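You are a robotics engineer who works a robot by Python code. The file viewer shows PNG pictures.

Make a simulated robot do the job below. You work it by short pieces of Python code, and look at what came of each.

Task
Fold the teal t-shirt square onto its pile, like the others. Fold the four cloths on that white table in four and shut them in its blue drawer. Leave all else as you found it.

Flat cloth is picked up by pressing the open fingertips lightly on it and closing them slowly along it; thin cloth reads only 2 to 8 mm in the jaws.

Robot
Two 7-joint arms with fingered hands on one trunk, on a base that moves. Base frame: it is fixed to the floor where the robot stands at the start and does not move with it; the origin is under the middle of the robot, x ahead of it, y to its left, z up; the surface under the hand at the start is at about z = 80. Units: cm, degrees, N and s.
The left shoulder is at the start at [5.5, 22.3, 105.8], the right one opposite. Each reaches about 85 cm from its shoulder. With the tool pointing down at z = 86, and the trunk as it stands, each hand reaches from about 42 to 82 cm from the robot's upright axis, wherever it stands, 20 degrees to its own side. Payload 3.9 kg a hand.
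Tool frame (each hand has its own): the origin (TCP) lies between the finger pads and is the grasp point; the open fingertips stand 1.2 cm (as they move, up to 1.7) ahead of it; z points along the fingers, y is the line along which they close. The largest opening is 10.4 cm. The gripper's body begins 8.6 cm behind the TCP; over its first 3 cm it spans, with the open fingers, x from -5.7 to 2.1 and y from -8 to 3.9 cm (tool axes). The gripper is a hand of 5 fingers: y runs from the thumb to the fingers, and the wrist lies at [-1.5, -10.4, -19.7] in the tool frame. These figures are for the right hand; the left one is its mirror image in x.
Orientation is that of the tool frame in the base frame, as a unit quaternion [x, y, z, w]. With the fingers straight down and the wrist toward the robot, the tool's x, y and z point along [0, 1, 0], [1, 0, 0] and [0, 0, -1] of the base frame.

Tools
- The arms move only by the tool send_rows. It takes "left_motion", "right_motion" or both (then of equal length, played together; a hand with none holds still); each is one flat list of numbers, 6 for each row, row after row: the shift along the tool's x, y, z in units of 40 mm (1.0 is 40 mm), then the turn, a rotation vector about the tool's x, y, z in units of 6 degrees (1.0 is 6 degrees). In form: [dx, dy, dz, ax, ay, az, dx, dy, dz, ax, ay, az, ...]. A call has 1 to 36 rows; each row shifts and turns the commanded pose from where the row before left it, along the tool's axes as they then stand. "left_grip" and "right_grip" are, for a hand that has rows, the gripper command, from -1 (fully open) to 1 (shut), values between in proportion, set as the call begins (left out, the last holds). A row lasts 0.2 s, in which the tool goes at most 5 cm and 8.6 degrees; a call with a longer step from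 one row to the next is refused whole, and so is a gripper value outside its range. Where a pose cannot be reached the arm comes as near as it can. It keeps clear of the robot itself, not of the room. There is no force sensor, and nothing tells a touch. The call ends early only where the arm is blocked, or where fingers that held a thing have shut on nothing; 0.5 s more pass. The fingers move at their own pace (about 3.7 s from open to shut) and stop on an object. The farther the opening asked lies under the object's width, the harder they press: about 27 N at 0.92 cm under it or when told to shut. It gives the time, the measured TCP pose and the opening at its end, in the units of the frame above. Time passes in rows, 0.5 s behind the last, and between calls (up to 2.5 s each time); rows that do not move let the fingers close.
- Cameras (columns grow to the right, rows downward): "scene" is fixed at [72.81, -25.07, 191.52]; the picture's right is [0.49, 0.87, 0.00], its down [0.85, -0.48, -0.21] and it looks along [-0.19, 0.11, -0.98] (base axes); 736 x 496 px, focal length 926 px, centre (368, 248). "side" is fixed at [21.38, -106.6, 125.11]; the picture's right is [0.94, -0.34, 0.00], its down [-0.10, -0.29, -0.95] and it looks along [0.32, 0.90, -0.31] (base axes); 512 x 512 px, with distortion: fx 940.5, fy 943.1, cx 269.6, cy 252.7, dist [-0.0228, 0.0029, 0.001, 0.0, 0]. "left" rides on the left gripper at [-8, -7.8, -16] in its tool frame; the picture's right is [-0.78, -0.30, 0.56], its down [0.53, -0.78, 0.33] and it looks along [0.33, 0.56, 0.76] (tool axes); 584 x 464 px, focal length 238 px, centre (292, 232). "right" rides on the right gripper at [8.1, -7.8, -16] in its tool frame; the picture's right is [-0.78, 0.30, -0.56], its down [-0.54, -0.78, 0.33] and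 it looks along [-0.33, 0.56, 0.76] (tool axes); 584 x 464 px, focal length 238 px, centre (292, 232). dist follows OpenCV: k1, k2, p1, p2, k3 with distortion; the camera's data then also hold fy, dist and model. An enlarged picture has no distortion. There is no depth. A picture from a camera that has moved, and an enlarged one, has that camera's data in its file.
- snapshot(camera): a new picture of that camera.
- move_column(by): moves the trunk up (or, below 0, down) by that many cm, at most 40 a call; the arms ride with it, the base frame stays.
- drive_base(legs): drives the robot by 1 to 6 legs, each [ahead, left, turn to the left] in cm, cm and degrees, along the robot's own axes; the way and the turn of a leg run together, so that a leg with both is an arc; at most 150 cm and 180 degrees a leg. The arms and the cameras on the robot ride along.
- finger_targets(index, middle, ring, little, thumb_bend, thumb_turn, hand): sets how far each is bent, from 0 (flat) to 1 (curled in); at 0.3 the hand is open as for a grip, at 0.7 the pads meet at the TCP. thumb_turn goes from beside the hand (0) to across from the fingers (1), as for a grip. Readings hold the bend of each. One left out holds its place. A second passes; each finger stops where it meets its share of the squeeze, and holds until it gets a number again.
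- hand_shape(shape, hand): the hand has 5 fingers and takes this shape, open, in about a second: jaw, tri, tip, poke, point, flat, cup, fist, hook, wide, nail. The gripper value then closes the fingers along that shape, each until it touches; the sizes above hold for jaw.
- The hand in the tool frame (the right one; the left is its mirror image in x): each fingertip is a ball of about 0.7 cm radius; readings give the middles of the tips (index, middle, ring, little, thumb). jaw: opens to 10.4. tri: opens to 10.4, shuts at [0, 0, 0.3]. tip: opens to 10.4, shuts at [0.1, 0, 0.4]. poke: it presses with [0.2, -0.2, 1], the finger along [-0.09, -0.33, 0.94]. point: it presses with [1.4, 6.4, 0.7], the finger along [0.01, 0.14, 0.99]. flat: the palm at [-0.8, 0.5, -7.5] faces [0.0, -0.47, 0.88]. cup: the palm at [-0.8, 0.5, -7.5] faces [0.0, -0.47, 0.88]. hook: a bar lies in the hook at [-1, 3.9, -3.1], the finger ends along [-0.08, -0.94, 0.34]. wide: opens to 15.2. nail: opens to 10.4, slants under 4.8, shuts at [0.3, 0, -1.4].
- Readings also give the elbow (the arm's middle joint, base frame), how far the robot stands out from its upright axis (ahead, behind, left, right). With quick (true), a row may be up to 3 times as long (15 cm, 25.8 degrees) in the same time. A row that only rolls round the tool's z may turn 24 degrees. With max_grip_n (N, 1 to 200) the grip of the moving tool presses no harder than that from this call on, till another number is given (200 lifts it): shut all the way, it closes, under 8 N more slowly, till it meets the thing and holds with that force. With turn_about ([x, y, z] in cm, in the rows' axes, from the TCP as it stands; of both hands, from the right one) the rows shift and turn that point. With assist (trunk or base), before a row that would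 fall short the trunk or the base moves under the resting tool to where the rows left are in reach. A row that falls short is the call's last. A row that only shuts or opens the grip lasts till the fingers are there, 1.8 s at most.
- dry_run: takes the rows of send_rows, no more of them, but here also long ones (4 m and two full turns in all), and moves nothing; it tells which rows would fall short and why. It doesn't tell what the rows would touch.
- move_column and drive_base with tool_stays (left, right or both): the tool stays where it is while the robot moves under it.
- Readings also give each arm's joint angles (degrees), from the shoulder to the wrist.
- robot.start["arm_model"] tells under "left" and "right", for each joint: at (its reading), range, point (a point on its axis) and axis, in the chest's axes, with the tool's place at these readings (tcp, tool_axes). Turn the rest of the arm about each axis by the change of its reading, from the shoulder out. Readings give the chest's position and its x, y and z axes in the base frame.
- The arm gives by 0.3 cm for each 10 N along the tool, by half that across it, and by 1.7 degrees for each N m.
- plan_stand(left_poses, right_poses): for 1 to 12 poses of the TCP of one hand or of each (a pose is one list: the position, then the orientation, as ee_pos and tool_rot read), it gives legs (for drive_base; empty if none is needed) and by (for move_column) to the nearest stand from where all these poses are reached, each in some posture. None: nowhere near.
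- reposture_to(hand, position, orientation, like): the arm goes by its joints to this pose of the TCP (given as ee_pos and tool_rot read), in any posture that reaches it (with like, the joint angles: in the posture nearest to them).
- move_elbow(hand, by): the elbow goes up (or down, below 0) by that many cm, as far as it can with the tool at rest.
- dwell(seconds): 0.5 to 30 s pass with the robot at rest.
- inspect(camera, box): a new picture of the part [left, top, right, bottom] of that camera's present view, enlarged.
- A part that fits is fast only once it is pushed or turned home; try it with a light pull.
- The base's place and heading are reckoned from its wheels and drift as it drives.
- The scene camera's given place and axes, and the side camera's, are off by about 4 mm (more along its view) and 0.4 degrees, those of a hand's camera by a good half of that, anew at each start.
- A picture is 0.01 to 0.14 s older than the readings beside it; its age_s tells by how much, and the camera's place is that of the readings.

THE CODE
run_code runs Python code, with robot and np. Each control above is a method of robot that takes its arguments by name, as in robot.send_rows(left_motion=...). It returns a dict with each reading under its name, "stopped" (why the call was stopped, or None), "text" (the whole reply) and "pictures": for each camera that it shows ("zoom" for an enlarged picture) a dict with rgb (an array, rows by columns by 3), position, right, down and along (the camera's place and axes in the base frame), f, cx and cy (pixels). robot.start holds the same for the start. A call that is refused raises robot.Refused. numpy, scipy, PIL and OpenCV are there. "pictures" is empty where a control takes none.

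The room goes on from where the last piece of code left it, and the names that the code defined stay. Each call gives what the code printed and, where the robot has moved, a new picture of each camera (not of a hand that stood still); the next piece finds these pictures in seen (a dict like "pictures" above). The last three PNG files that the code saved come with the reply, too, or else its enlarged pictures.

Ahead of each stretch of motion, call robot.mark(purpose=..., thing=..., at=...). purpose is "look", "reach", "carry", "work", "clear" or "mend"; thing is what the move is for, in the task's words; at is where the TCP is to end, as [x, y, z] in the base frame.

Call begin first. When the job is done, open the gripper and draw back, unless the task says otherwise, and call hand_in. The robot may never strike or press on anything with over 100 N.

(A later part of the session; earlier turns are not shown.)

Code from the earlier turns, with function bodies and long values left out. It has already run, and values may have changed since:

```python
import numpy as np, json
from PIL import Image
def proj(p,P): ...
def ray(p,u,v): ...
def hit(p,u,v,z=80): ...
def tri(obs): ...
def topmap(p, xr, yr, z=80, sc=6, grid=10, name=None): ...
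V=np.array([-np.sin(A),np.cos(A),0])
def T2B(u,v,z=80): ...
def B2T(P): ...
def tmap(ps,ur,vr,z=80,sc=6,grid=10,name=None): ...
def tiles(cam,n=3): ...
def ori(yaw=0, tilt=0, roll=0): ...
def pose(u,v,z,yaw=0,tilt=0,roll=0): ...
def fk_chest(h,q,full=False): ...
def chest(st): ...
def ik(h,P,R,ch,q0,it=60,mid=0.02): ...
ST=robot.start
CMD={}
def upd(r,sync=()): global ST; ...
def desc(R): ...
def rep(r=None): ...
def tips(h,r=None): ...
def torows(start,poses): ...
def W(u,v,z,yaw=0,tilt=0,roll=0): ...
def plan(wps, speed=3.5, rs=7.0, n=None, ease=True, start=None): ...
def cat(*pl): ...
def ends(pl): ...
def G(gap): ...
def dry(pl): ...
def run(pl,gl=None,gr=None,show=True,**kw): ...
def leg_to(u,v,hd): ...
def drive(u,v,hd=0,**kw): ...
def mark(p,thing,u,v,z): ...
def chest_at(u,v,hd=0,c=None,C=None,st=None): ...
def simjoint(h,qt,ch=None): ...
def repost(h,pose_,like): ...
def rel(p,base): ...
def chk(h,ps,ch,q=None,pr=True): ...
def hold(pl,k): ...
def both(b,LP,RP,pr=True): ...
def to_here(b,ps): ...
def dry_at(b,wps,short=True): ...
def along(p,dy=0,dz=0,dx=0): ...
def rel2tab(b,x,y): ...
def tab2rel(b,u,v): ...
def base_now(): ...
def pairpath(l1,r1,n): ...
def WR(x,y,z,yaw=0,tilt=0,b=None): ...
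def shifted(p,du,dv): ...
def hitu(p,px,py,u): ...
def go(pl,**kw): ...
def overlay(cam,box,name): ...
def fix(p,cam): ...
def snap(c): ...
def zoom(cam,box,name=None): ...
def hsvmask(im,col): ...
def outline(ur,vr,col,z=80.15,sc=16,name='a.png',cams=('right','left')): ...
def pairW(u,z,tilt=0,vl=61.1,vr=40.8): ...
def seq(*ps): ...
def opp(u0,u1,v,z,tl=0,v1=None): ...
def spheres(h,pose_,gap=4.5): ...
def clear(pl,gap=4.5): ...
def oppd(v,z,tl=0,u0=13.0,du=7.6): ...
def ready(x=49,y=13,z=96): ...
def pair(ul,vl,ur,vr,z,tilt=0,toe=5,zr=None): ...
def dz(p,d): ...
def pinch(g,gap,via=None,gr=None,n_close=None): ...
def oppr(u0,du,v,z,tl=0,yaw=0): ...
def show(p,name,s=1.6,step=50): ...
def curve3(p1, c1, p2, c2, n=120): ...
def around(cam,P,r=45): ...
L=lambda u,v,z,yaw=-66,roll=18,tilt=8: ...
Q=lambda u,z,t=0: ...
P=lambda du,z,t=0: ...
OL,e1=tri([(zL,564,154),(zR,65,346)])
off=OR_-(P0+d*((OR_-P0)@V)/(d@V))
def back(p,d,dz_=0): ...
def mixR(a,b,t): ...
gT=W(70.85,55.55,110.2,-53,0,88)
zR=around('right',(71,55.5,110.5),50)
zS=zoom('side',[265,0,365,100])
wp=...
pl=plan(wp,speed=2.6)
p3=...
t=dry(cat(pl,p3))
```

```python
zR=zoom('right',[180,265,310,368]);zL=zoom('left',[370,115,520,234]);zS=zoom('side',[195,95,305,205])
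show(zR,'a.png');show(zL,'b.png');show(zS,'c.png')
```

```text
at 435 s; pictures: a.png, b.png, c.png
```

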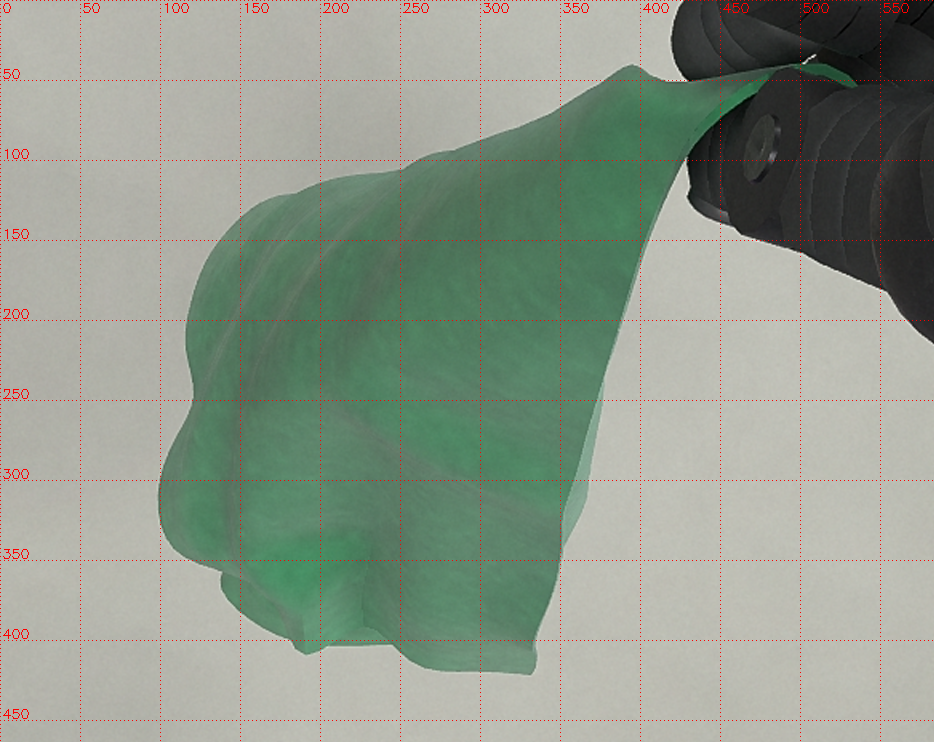

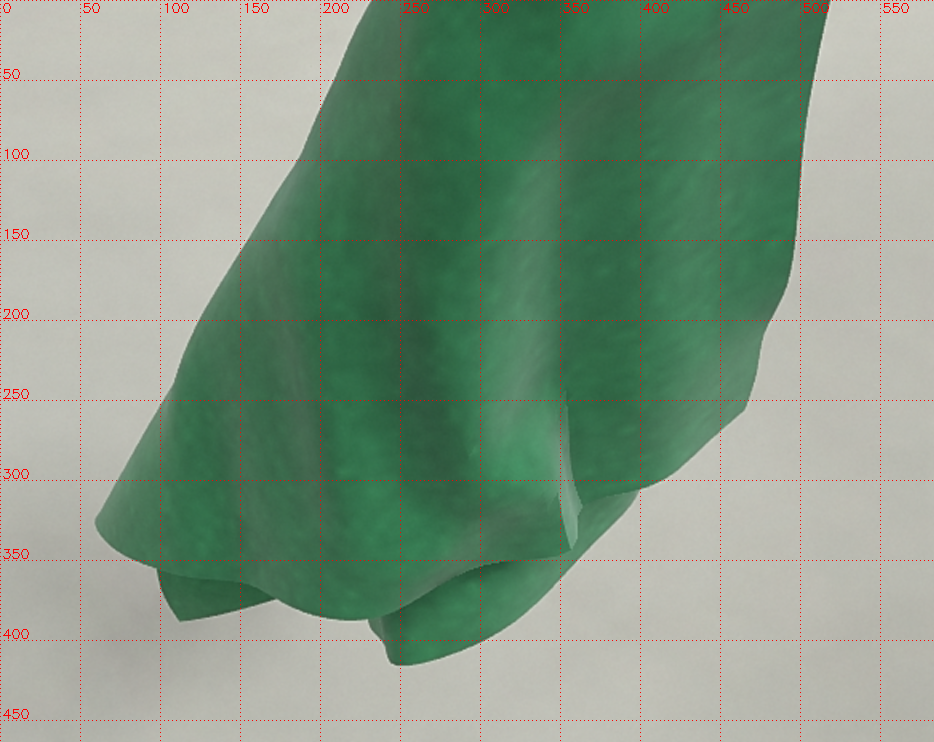

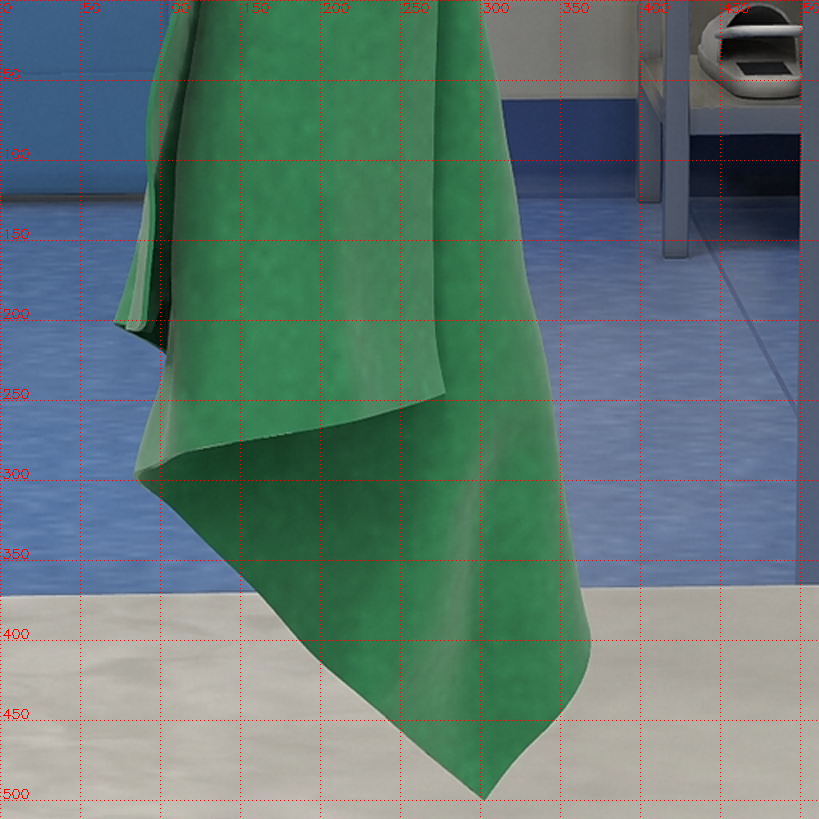

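```python
mark('mend','green cloth',61,56,95)
pl=plan({'left':[W(58,68,98,0,0,-55)],'right':[W(57,53,118.5,80,0,12)]},speed=3,rs=7)
print(clear(pl,4).min())
go(pl)
robot.dwell(seconds=1)
zL=around('left',(60,55,94),95);zS=zoom('side',[175,95,295,215])
show(zL,'b.png');show(zS,'c.png')
```

```text
17.9
t 438.8 stopped None | base [ 8.4 59.5] -0.6 chest [21.11, 55.93, 124.55] [0.9627, -0.2704, -0.0063] [-35.9, 3.2] [58.0, 33.0, 45.0, 39.0]
  left [57.77 68.1  97.97] cmd [58. 68. 98.] dR 0.4 gap 3.97 q [19, 29, -19, 106, 58, -54, 44] el [21. 97. 98.]
  right [ 57.04  53.15 118.47] cmd [ 57.   53.  118.5] dR 0.1 gap 0.0 q [79, 18, -41, 73, 93, -102, -23] el [ 40.  28. 120.]
at 440 s; pictures: scene, right, left, side, b.png, c.png
```

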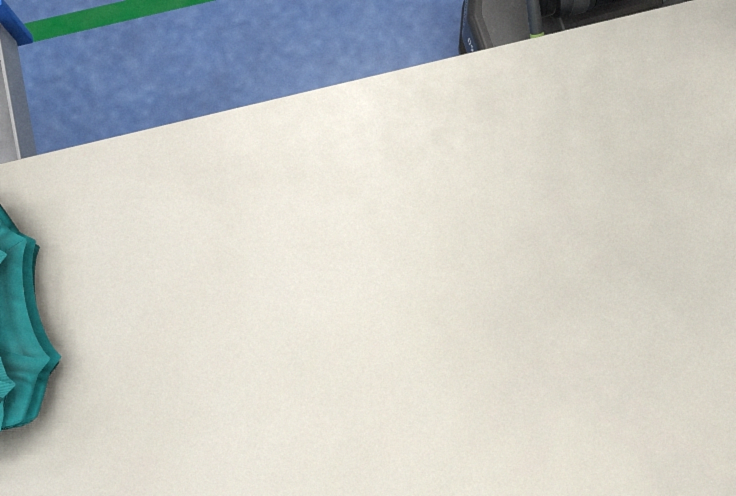

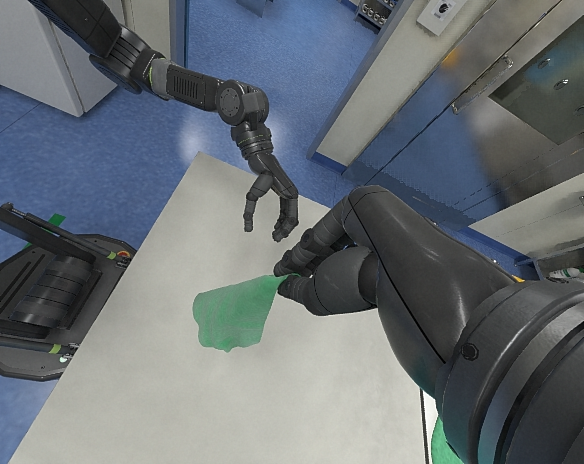

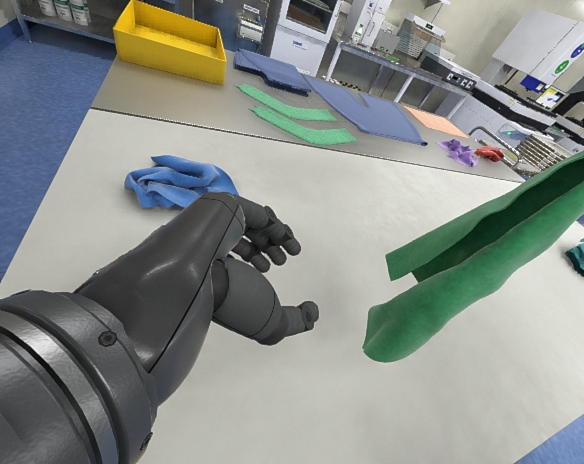

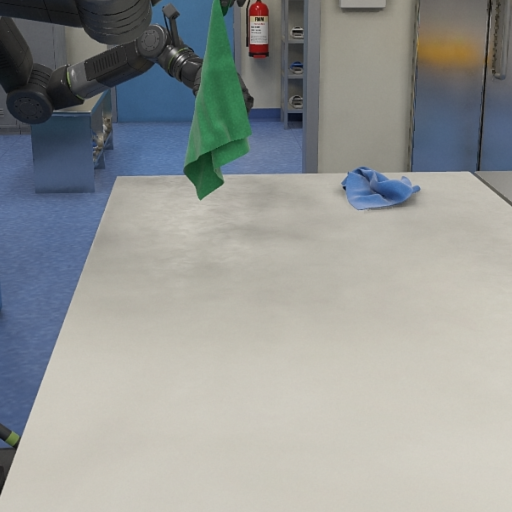

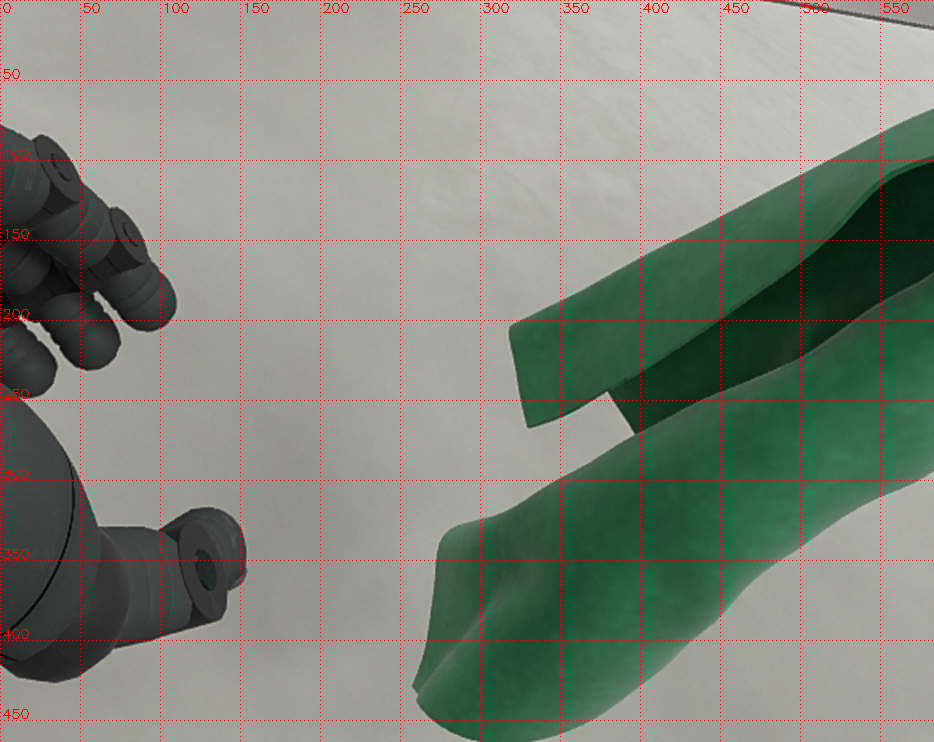

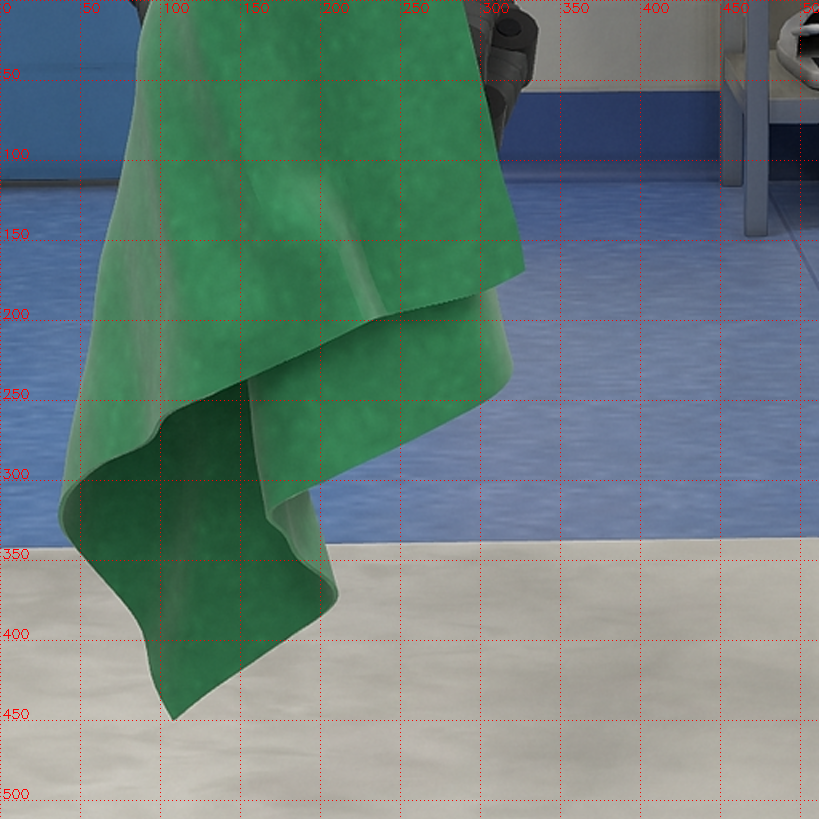

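```python
zS2=dict(zS);zS2['position']=zS['position']+off
print('cam',B2T(zL['position']).round(1))
for z in(94.5,95,95.5):print(z,'corner',B2T(hit(zL,329,267,z)).round(1),'bend',B2T(hit(zL,318,205,z-.3)).round(1),'edge2',B2T(hit(zL,380,245,z-2)).round(1))
X,e=tri([(zL,318,205),(zS2,320,235)]);print('bend',B2T(X).round(2),e)
X,e=tri([(zL,258,430),(zS2,107,450)]);print('bottom',B2T(X).round(2),e)
X,e=tri([(zL,278,332),(zS2,211,373)]);print('fold',B2T(X).round(2),e)
zR=zoom('right',[180,265,310,368]);show(zR,'a.png')
zL0=zL
```

```text
cam [ 50.2  76.6 113.9]
94.5 corner [57.8 54.6 94.5] bend [61.3 52.6 94.2] edge2 [59.3 47.8 92.5]
95 corner [57.6 55.2 95. ] bend [61.  53.2 94.7] edge2 [59.1 48.5 93. ]
95.5 corner [57.4 55.7 95.5] bend [60.7 53.8 95.2] edge2 [58.9 49.1 93.5]
bend [61.3  52.51 94.1 ] [np.float64(0.06), np.float64(0.06)]
bottom [53.03 55.29 85.08] [np.float64(0.05), np.float64(0.05)]
fold [57.01 53.87 88.43] [np.float64(0.05), np.float64(0.05)]
at 443 s; pictures: a.png
```

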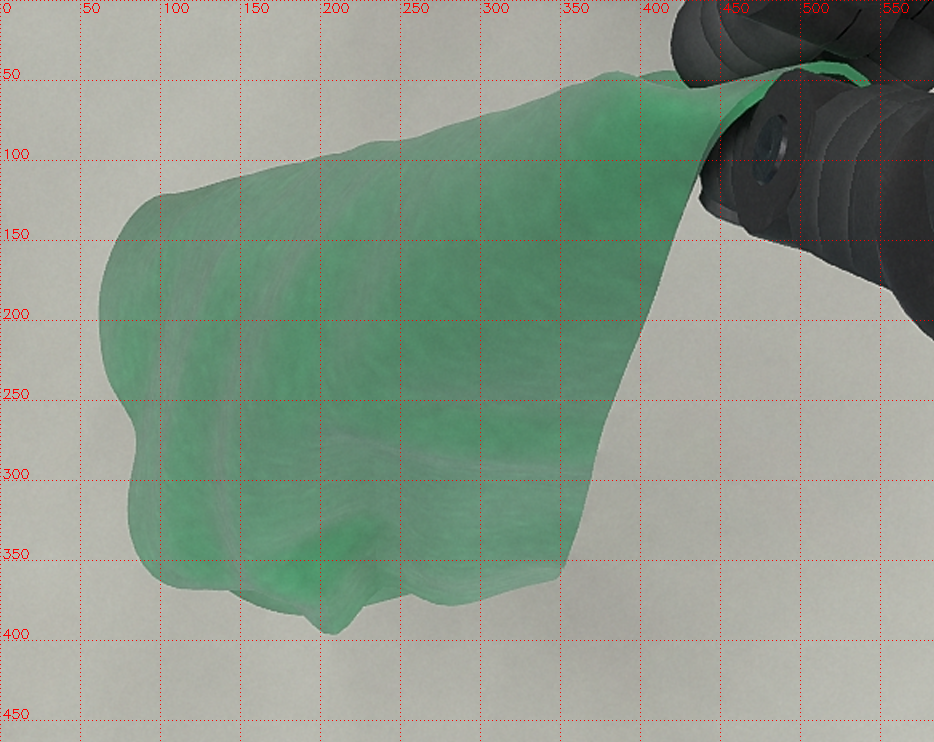

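```python
gB=W(58.8,54.5,96.3,45,0,-72)
mark('mend','green cloth',58.8,54.5,96.3)
pl=plan({'left':[back(gB,6.5)]},speed=3,rs=7.5)
print(clear(pl,3).min())
go(pl,gl=3.0)
zL=around('left',(58.5,54.5,96),70);show(zL,'b.png')
```

```text
16.9
t 446.8 stopped None | base [ 8.4 59.5] -0.6 chest [21.03, 55.86, 124.45] [0.9627, -0.2703, -0.006] [-35.9, 3.2] [58.0, 33.0, 35.0, 39.0]
  left [54.22 58.85 98.36] cmd [54.43 58.87 98.31] dR 0.2 gap 3.0 q [8, 13, -46, 118, -39, -59, 129] el [16. 87. 93.]
  right [ 57.05  53.05 118.45] cmd [ 57.   53.  118.5] dR 0.2 gap 0.0 q [79, 18, -42, 73, 93, -102, -23] el [ 40.  28. 120.]
at 447 s; pictures: scene, left, side, b.png
```

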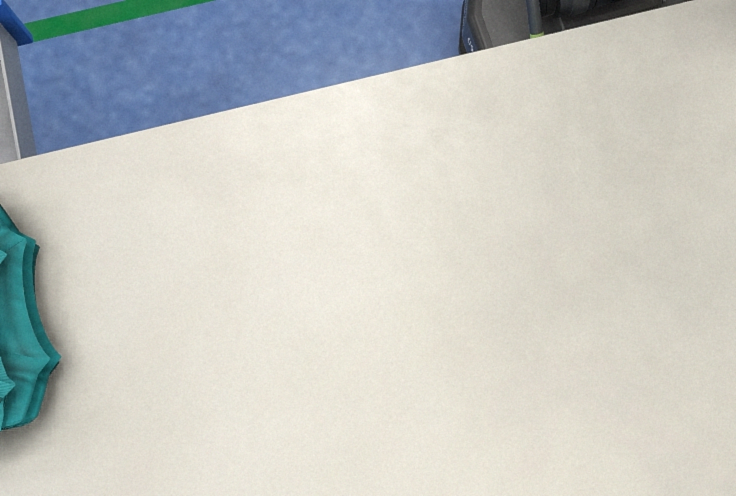

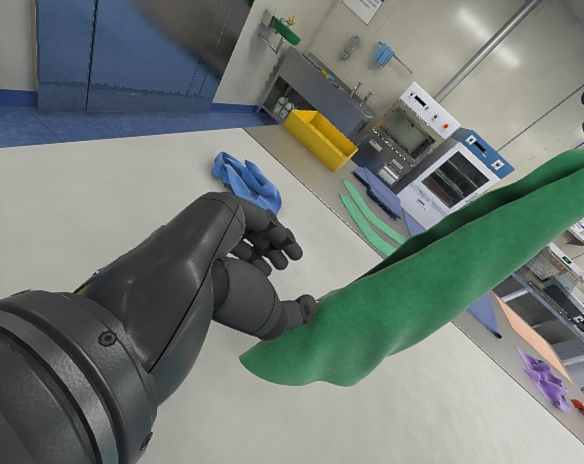

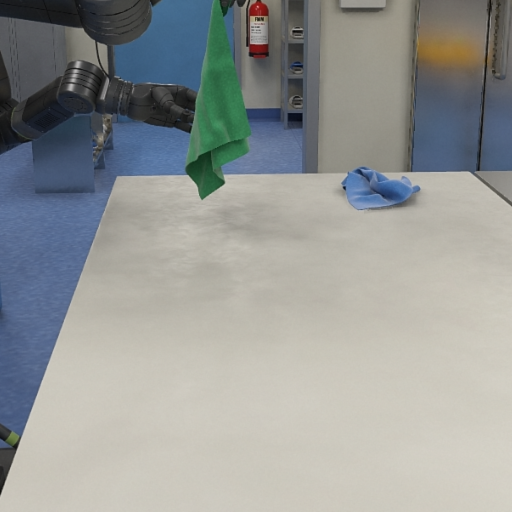

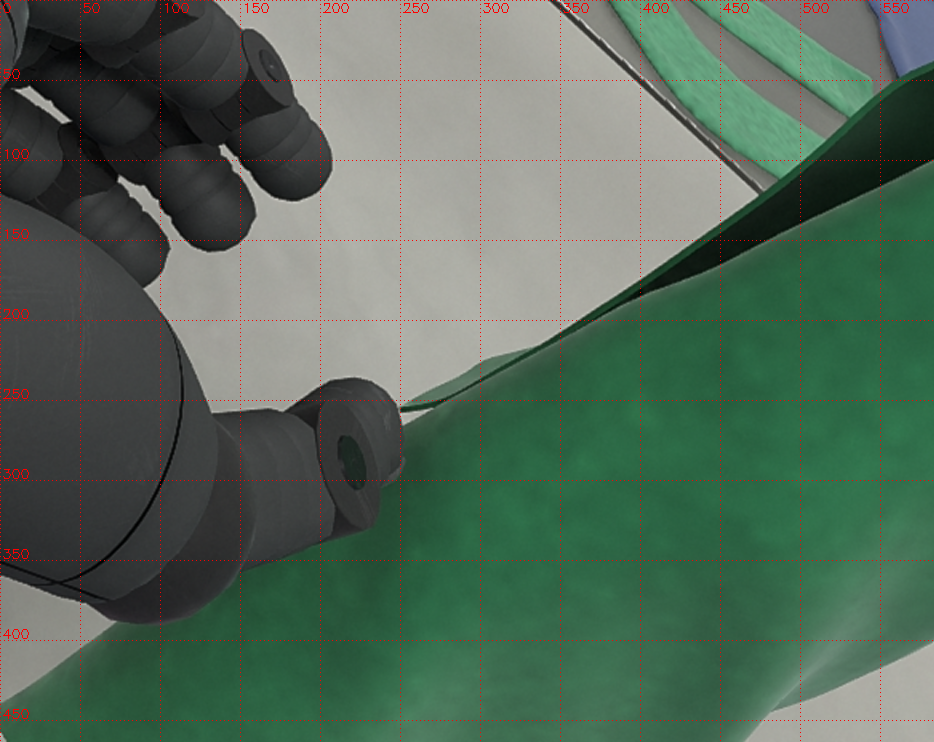

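```python
print('cam',B2T(zL['position']).round(1))
X,e=tri([(zL0,329,267),(zL,245,256)]);print('corner',B2T(X).round(2),e)
import matplotlib
def sil(p,pts,z): return np.array([B2T(hit(p,x,y,z))[:2] for x,y in pts])
s0=[(278,332),(310,322),(350,298),(400,268),(450,243),(500,221),(550,190),(583,172)]
s1=[(0,440),(50,405),(250,266),(300,240),(350,211),(400,186),(450,165),(500,138),(583,100)]
e0=[(329,267),(380,245),(450,200),(510,157),(550,115)];e1=[(245,256),(275,251),(350,207),(450,137),(500,100),(560,50)]
for z in(95,96,97,98):
    print(z,'wall v0',sil(zL0,s0,z).round(1).tolist());print('   wall v1',sil(zL,s1,z).round(1).tolist())
Xe,s=curve3(zL0,e0,zL,e1);print(Xe[::12].round(1))
```

```text
cam [ 39.8  62.6 111.2]
corner [57.51 55.24 94.94] [np.float64(0.09), np.float64(0.09)]
Traceback (most recent call last):
  File "code174", line 3, in <module>
    import matplotlib
ModuleNotFoundError: No module named 'matplotlib'
at 447 s; pictures: none, as the robot has not moved
```

```python
def sil(p,pts,z): return np.array([B2T(hit(p,x,y,z))[:2] for x,y in pts])
s0=[(278,332),(310,322),(350,298),(400,268),(450,243),(500,221),(550,190),(583,172)]
s1=[(0,440),(50,405),(250,266),(300,240),(350,211),(400,186),(450,165),(500,138),(583,100)]
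e0=[(329,267),(380,245),(450,200),(510,157),(550,115)];e1=[(245,256),(275,251),(350,207),(450,137),(500,100),(560,50)]
for z in(96,98):
    print(z,'wall v0',sil(zL0,s0,z).round(1).tolist());print('   wall v1',sil(zL,s1,z).round(1).tolist())
    print('   edge v0',sil(zL0,e0,z).round(1).tolist());print('   edge v1',sil(zL,e1,z).round(1).tolist())
```

```text
96 wall v0 [[54.9, 60.6], [55.1, 58.9], [55.7, 56.2], [56.6, 52.2], [57.4, 47.7], [58.2, 42.6], [59.8, 35.6], [60.8, 30.3]]
   wall v1 [[47.8, 59.2], [49.0, 58.7], [56.1, 55.5], [58.4, 54.3], [61.3, 52.8], [64.7, 50.9], [68.6, 48.6], [74.1, 45.6], [86.6, 38.5]]
   edge v0 [[57.2, 56.3], [57.8, 52.5], [59.8, 45.3], [62.4, 36.7], [65.9, 27.5]]
   edge v1 [[56.3, 55.8], [57.3, 55.0], [61.5, 52.8], [70.6, 48.7], [77.7, 45.6], [91.1, 40.0]]
98 wall v0 [[54.4, 62.4], [54.5, 60.9], [55.1, 58.4], [55.9, 54.9], [56.6, 51.0], [57.3, 46.4], [58.7, 40.2], [59.6, 35.4]]
   wall v1 [[46.8, 59.7], [47.8, 59.2], [53.9, 56.5], [56.0, 55.4], [58.5, 54.1], [61.4, 52.5], [64.8, 50.4], [69.6, 47.9], [80.5, 41.7]]
   edge v0 [[56.4, 58.6], [57.0, 55.2], [58.7, 48.8], [61.0, 41.1], [64.1, 33.0]]
   edge v1 [[54.1, 56.7], [55.0, 56.0], [58.7, 54.1], [66.6, 50.5], [72.7, 47.8], [84.4, 43.0]]
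at 447 s; pictures: none, as the robot has not moved
```

```python
B_=lambda u,v,z,yaw=30: W(u,v,z,yaw,0,-72)
pl=plan({'left':[B_(57.3,60.2,96.9,33),B_(58.0,56.6,96.4),B_(58.6,54.75,96.3)]},speed=1.8)
go(pl)
print(tips('left'))
zL=around('left',(58.5,54.5,96),60);show(zL,'b.png');zoom('side',[175,80,295,200],'c.png');None
```

```text
t 451.5 stopped None | base [ 8.4 59.5] -0.6 chest [21.06, 55.83, 124.55] [0.9627, -0.2703, -0.0061] [-35.9, 3.2] [58.0, 33.0, 37.0, 39.0]
  left [58.44 54.76 96.32] cmd [58.6  54.75 96.3 ] dR 0.5 gap 3.0 q [19, 16, -48, 106, -22, -43, 126] el [21. 89. 95.]
  right [ 57.04  53.04 118.44] cmd [ 57.   53.  118.5] dR 0.2 gap 0.0 q [79, 18, -42, 73, 93, -102, -23] el [ 40.  28. 120.]
[[60.57 55.33 96.75]
 [60.38 55.8  95.07]
 [59.94 56.59 93.73]
 [59.28 58.12 92.51]
 [56.62 53.37 96.18]]
at 452 s; pictures: scene, left, side, b.png, c.png
```

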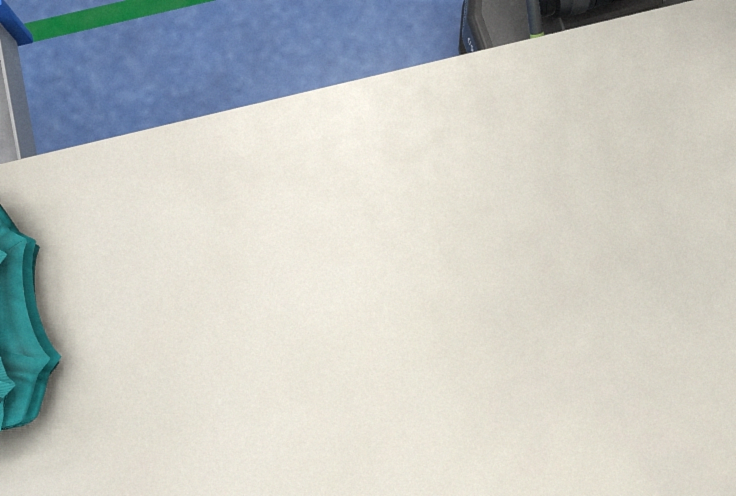

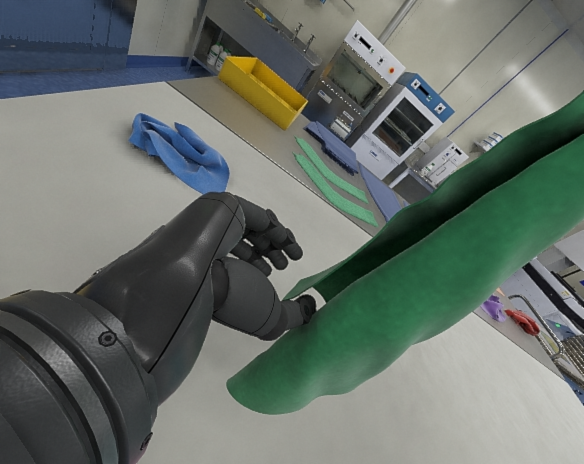

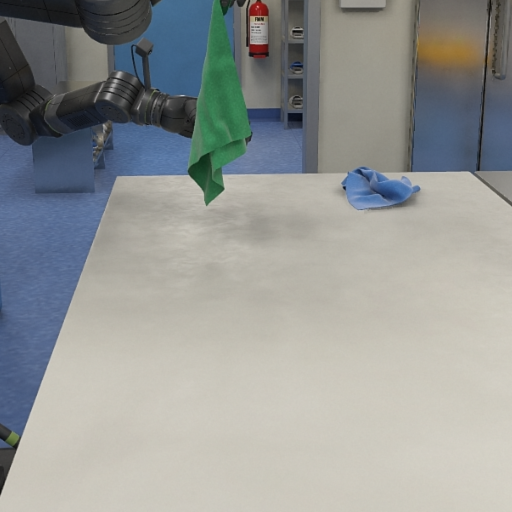

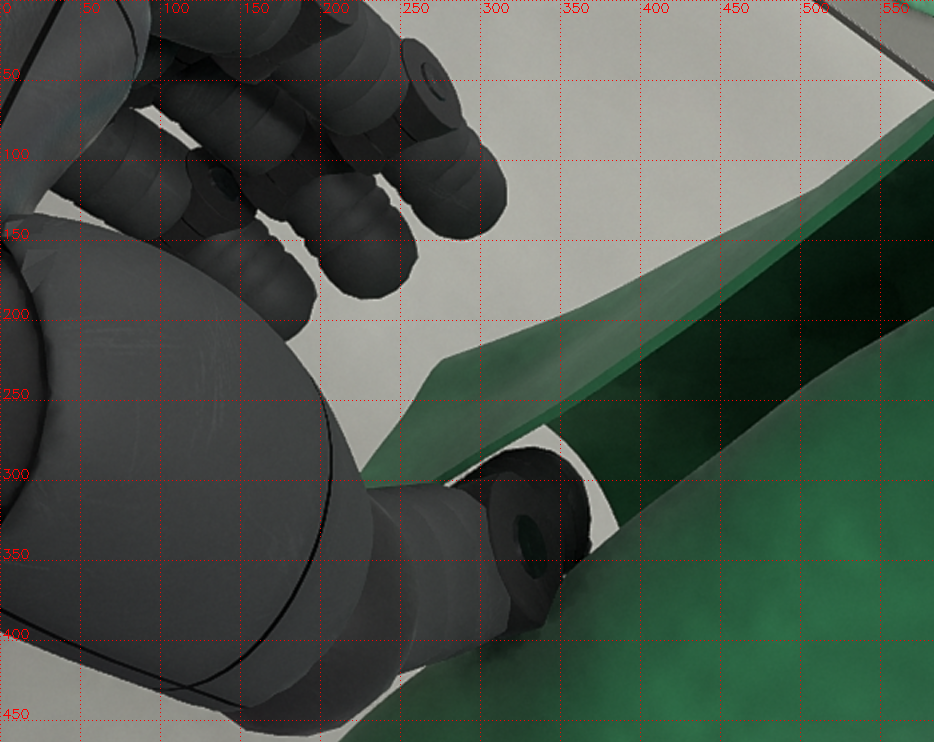

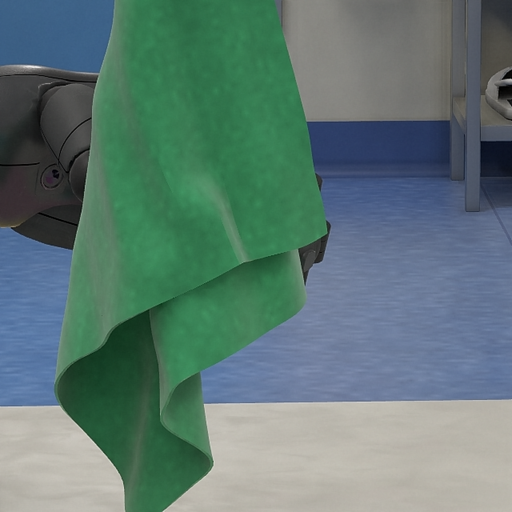

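```python
run(hold({'left':[B_(58.6,54.7,96.05)]},6),gl=0,max_grip_n=8)
print(np.array(ST['left_fingertips']))
zL=around('left',(58.5,54.5,96),50);zR=zoom('right',[230,235,345,326])
Image.fromarray(np.hstack([zL['rgb'],zR['rgb']])).save('a.png')
```

```text
t 456.5 stopped None | base [ 8.4 59.5] -0.6 chest [21.06, 55.85, 124.55] [0.9627, -0.2704, -0.0061] [-35.9, 3.2] [58.0, 33.0, 37.0, 39.0]
  left [58.43 54.67 96.12] cmd [58.6  54.7  96.05] dR 0.5 gap 0.0 q [18, 16, -48, 106, -22, -43, 126] el [21. 89. 95.]
  right [ 57.04  53.05 118.44] cmd [ 57.   53.  118.5] dR 0.2 gap 0.0 q [79, 18, -42, 73, 93, -102, -23] el [ 40.  28. 120.]
[[-0.6   0.61  0.55]
 [ 1.12  0.18  0.47]
 [ 2.68  0.   -0.01]
 [ 4.32  0.23 -1.18]
 [ 0.04 -0.66  0.4 ]]
at 457 s; pictures: scene, left, side, a.png
```

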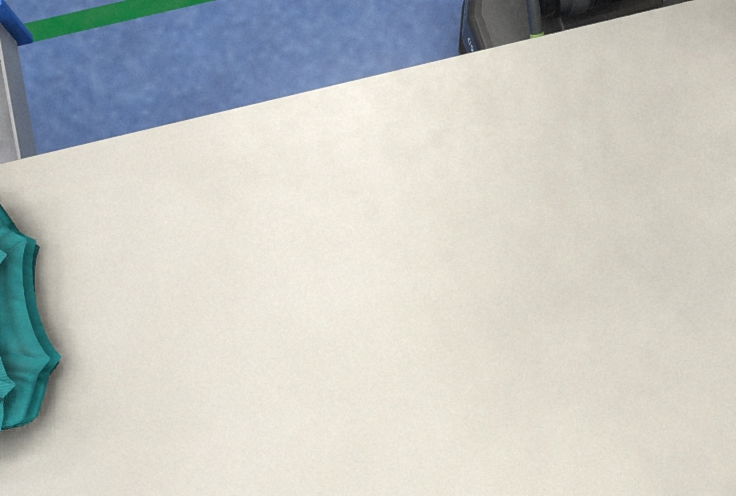

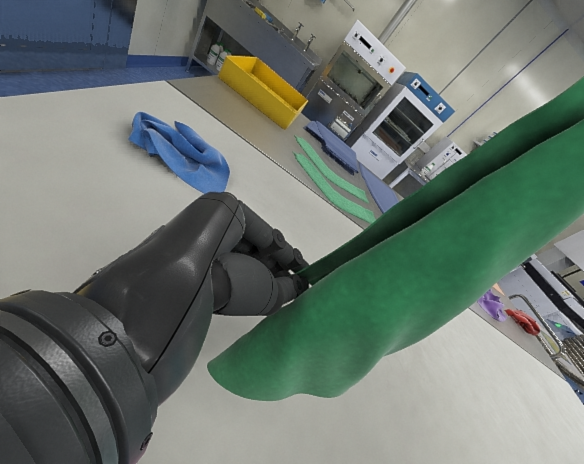

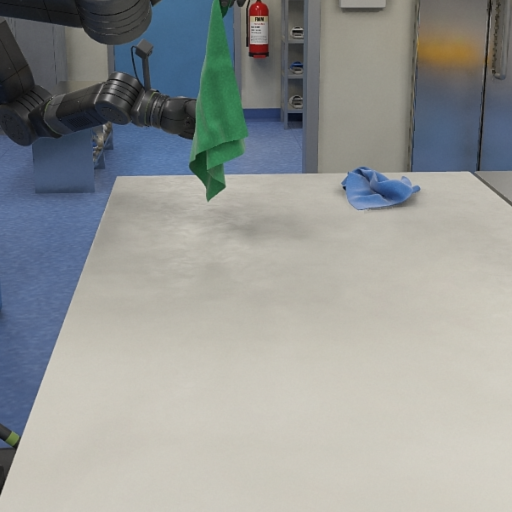

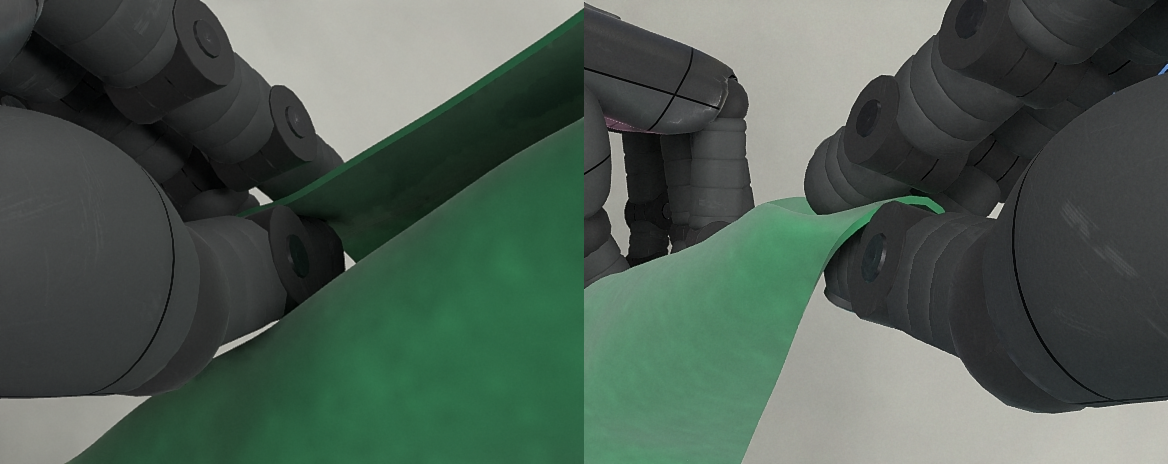

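```python
vl,vr=67.6,45.9
lE,rE=W(57,vl,122.5,-3,0,-3),W(57,vr,122.5,3,0,3)
def swing(lE,rE,n=6,dip=0.8):
    l0,r0=CMD['left'],CMD['right'];d0=l0[0]-r0[0];d1=lE[0]-rE[0];out={'left':[],'right':[]}
    for t in np.linspace(0,1,n+1)[1:]:
        d=(1-t)*d0/np.linalg.norm(d0)+t*d1/np.linalg.norm(d1);d*=((1-t)*np.linalg.norm(d0)+t*np.linalg.norm(d1)-dip*np.sin(np.pi*t))/np.linalg.norm(d)
        m=(1-t)*(l0[0]+r0[0])/2+t*(lE[0]+rE[0])/2
        out['left'].append((m+d/2,mixR(l0,lE,t)));out['right'].append((m-d/2,mixR(r0,rE,t)))
    return out
pl=plan(swing(lE,rE),speed=2.6,rs=6)
print(clear(pl,0),[round(float(np.linalg.norm(a[0]-b[0])),1) for a,b in zip(pl['left'],pl['right'])]);print(dry(pl)[:400])
```

```text
[13.5 13.2 13.  13.2 13.7 14.3 15.  15.8 14.  11.7  9.3  6.8  4.5  2.6
  1.8] [22.5, 22.2, 22.0, 21.8, 21.6, 21.4, 21.4, 21.3, 21.3, 21.3, 21.4, 21.4, 21.6, 21.7, 21.7]
every row is in reach
left fingertips at the last pose, as now bent (base frame): [[72.9, 49.6, 122.0], [73.2, 51.4, 121.9], [73.5, 53.0, 122.3], [74.2, 54.5, 123.4], [72.1, 50.6, 122.1]]
right fingertips at the last pose, as now bent (base frame): [[67.3, 30.1, 122.2], [67.0, 28.4, 121.9], [66.6, 26.7, 122.3], [66.5, 25.2, 123.6], [66.2, 29.5, 122.1]]
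at 460 s; pictures: scene, side
```

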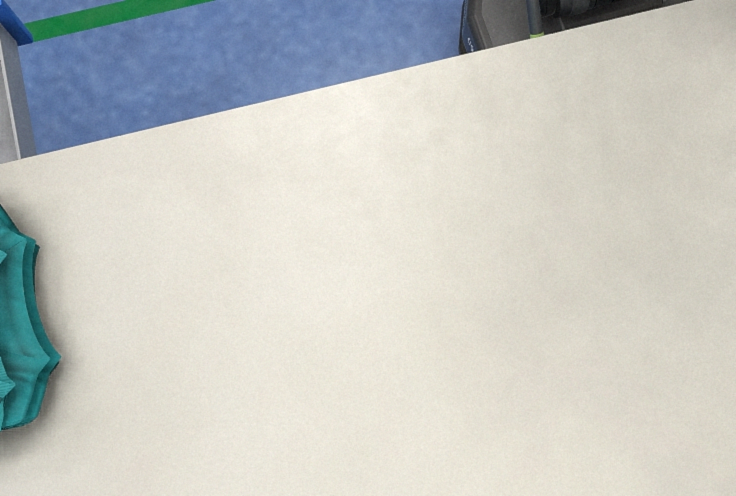

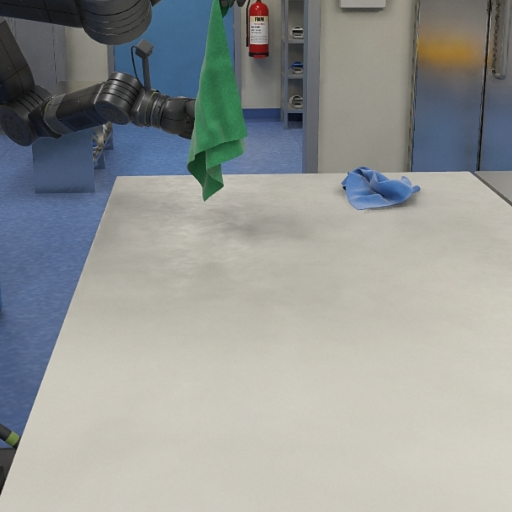

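```python
mark('mend','green cloth',57,56.7,122.5)
run(pl)
```

```text
t 463.2 stopped None | base [ 8.4 59.5] -0.6 chest [21.11, 55.83, 124.48] [0.9627, -0.2704, -0.0066] [-35.9, 3.2] [53.0, 33.0, 44.0, 47.0]
  left [ 56.83  67.69 122.47] cmd [ 57.   67.6 122.5] dR 0.5 gap 0.0 q [93, 29, -59, 104, 64, -104, 63] el [ 39.  96. 127.]
  right [ 57.09  46.   122.51] cmd [ 57.   45.9 122.5] dR 0.3 gap 0.0 q [90, 35, -56, 105, 65, -103, 56] el [ 37.  20. 126.]
at 463 s; pictures: scene, right, left, side
```

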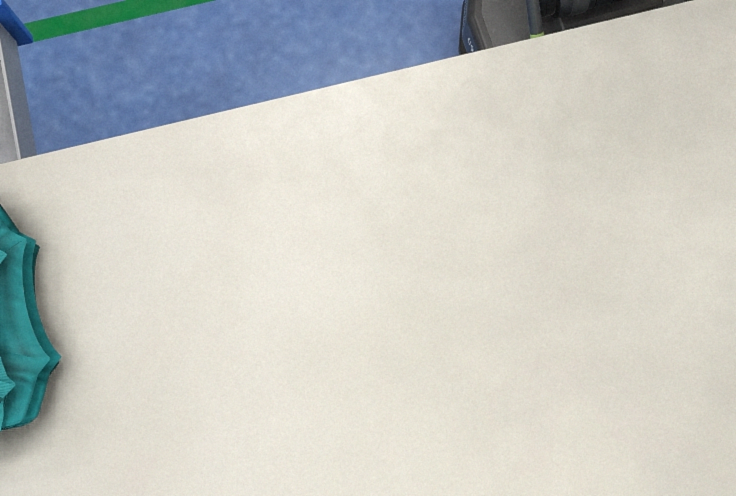

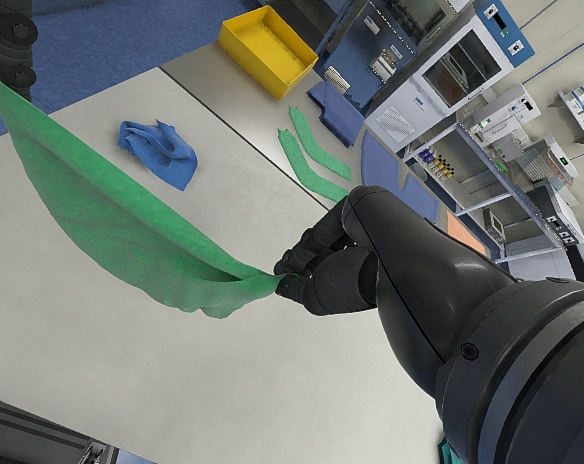

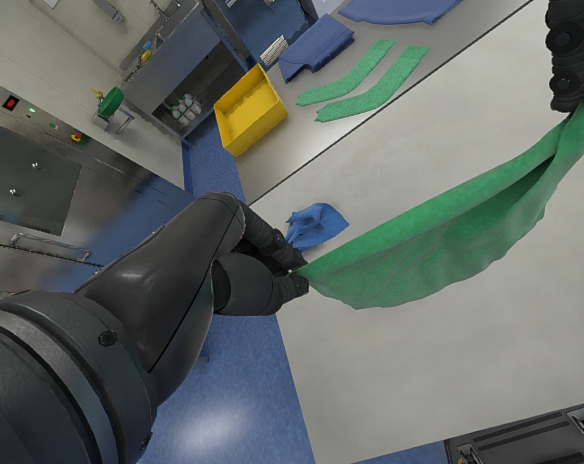

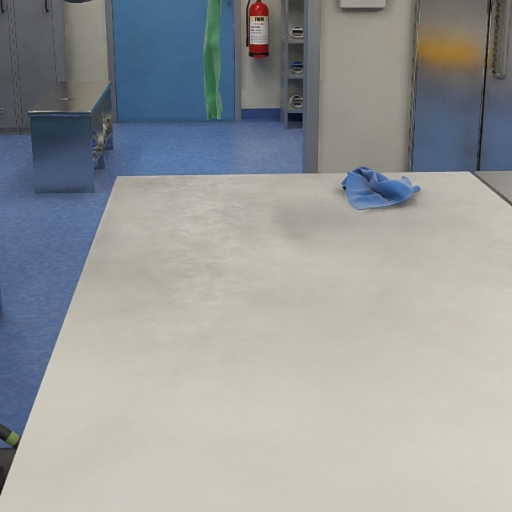

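```python
ps=snap('side');d=ray(ps,216,120);P0=ps['position'];print([B2T(P0+d*(v-P0@V)/(d@V)).round(1) for v in(45,50)])
mark('mend','green cloth',57,56.7,105)
r=robot.move_column(by=-17.3);upd(r,('left','right'));rep(r)
zoom('side',[120,20,340,240],'c.png');zoom('right',[0,70,330,340],'a.png');zoom('left',[270,70,584,345],'b.png');None
```

```text
[array([ 51.5,  45. , 100.4]), array([51.6, 50. , 99.5])]
t 467.6 stopped None | base [ 8.4 59.5] -0.6 chest [25.18, 54.7, 106.77] [0.9514, -0.2672, -0.1533] [-18.6, 20.5] [53.0, 42.0, 43.0, 46.0]
  left [ 56.78  67.69 105.29] cmd [ 56.78  67.69 105.29] dR 0.0 gap 0.0 q [96, 26, -49, 111, 62, -116, 65] el [ 44.  94. 106.]
  right [ 56.97  46.02 105.3 ] cmd [ 56.97  46.02 105.3 ] dR 0.0 gap 0.0 q [92, 31, -43, 113, 63, -116, 58] el [ 42.  21. 104.]
at 468 s; pictures: scene, right, left, side, c.png, a.png, b.png
```

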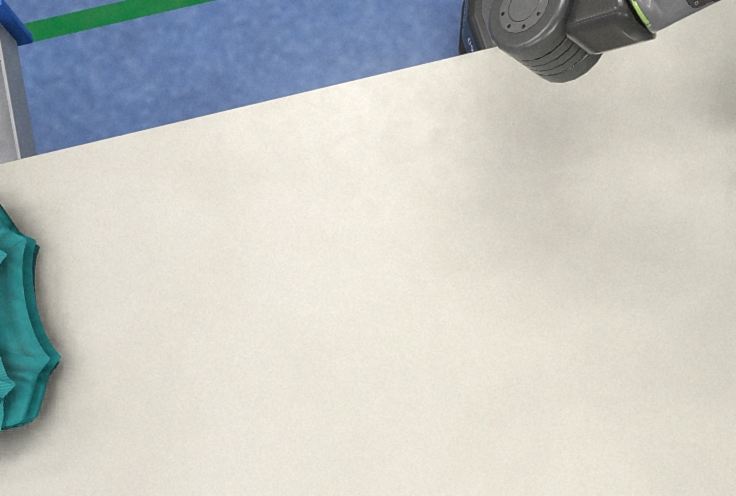

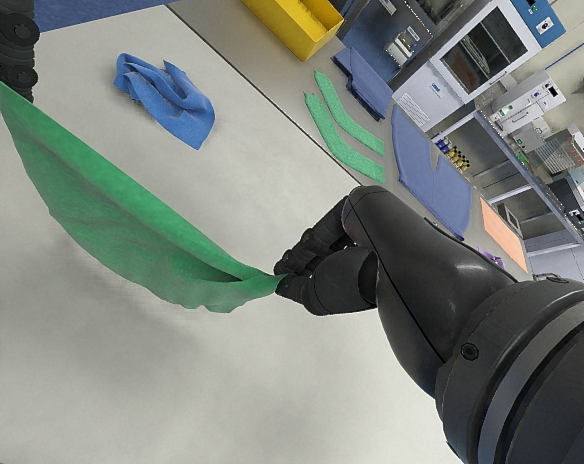

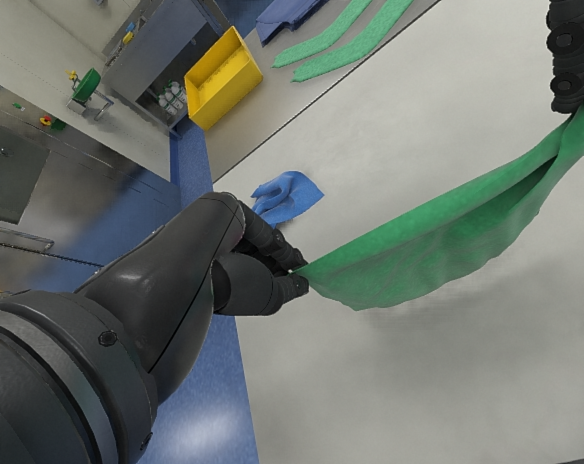

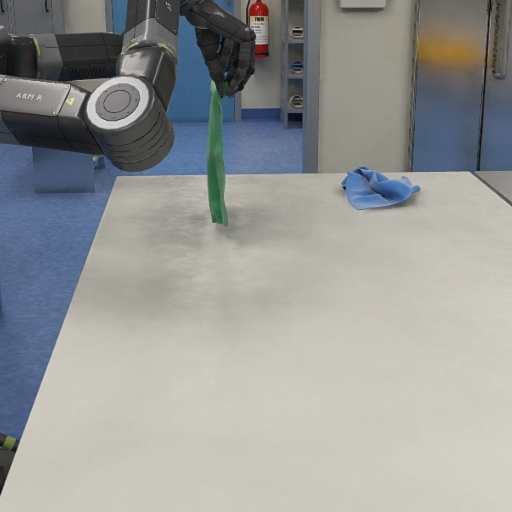

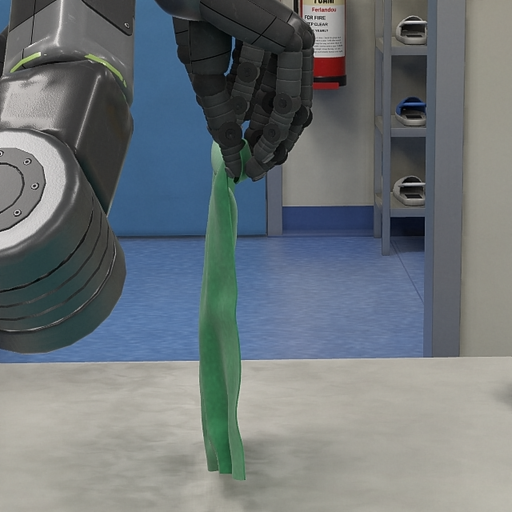

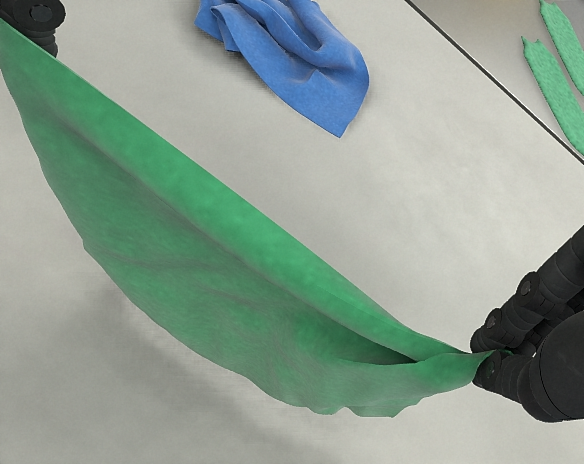

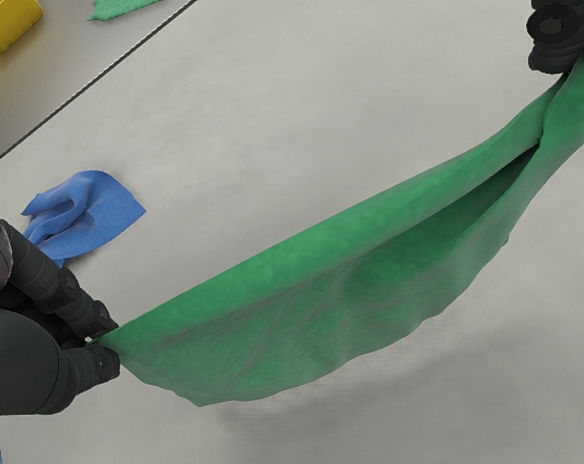

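```python
vl,vr=68.0,45.5
mark('work','green cloth',73,56.7,91)
Q=lambda u,z,t=0: {'left':W(u,vl,z,-3,t,-3),'right':W(u,vr,z,3,t,3)}
pl=plan(seq(Q(56.5,103.6,3),Q(59.5,102.4,3),Q(64,100.6,2),Q(69,97.2),Q(73,93.2),Q(74.5,90.8)),speed=2.0)
print(clear(pl,0).min())
go(pl)
su,sv=outline((50,80),(38,76),'green',z=80.2,sc=15)
for v in(47,50,56,62,66):print(v,su(v))
for u in (60,62,65):print(u,sv(u))
zoom('side',[190,120,370,270],'c.png');None
```

```text
2.3
t 471.3 stopped None | base [ 8.4 59.5] -0.6 chest [25.28, 54.67, 106.91] [0.9515, -0.2672, -0.1529] [-18.6, 20.5] [71.0, 42.0, 41.0, 44.0]
  left [74.56 67.83 90.7 ] cmd [74.5 68.  90.8] dR 0.5 gap 0.0 q [88, 22, -64, 78, 50, -81, 47] el [ 44.  92. 101.]
  right [74.52 45.6  90.72] cmd [74.5 45.5 90.8] dR 0.2 gap 0.0 q [86, 28, -62, 80, 52, -80, 43] el [ 43.  23. 101.]
47 [(np.float64(59.4), np.float64(78.87)), (np.float64(70.13), np.float64(78.73))]
50 [(np.float64(58.73), np.float64(78.8)), (np.float64(66.93), np.float64(78.73))]
56 [(np.float64(58.87), np.float64(78.8)), (np.float64(60.6), np.float64(79.53))]
62 [(np.float64(65.33), np.float64(79.87)), (np.float64(58.6), np.float64(80.0))]
66 [(np.float64(69.6), np.float64(80.0)), (np.float64(59.53), np.float64(80.0))]
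60 [(np.float64(44.33), np.float64(57.07)), (np.float64(56.6), np.float64(68.07))]
62 [(np.float64(43.8), np.float64(58.93)), (np.float64(54.67), np.float64(69.13))]
65 [(np.float64(43.87), np.float64(61.73)), (np.float64(51.87), np.float64(69.13))]
at 471 s; pictures: scene, right, left, side, a.png, c.png
```

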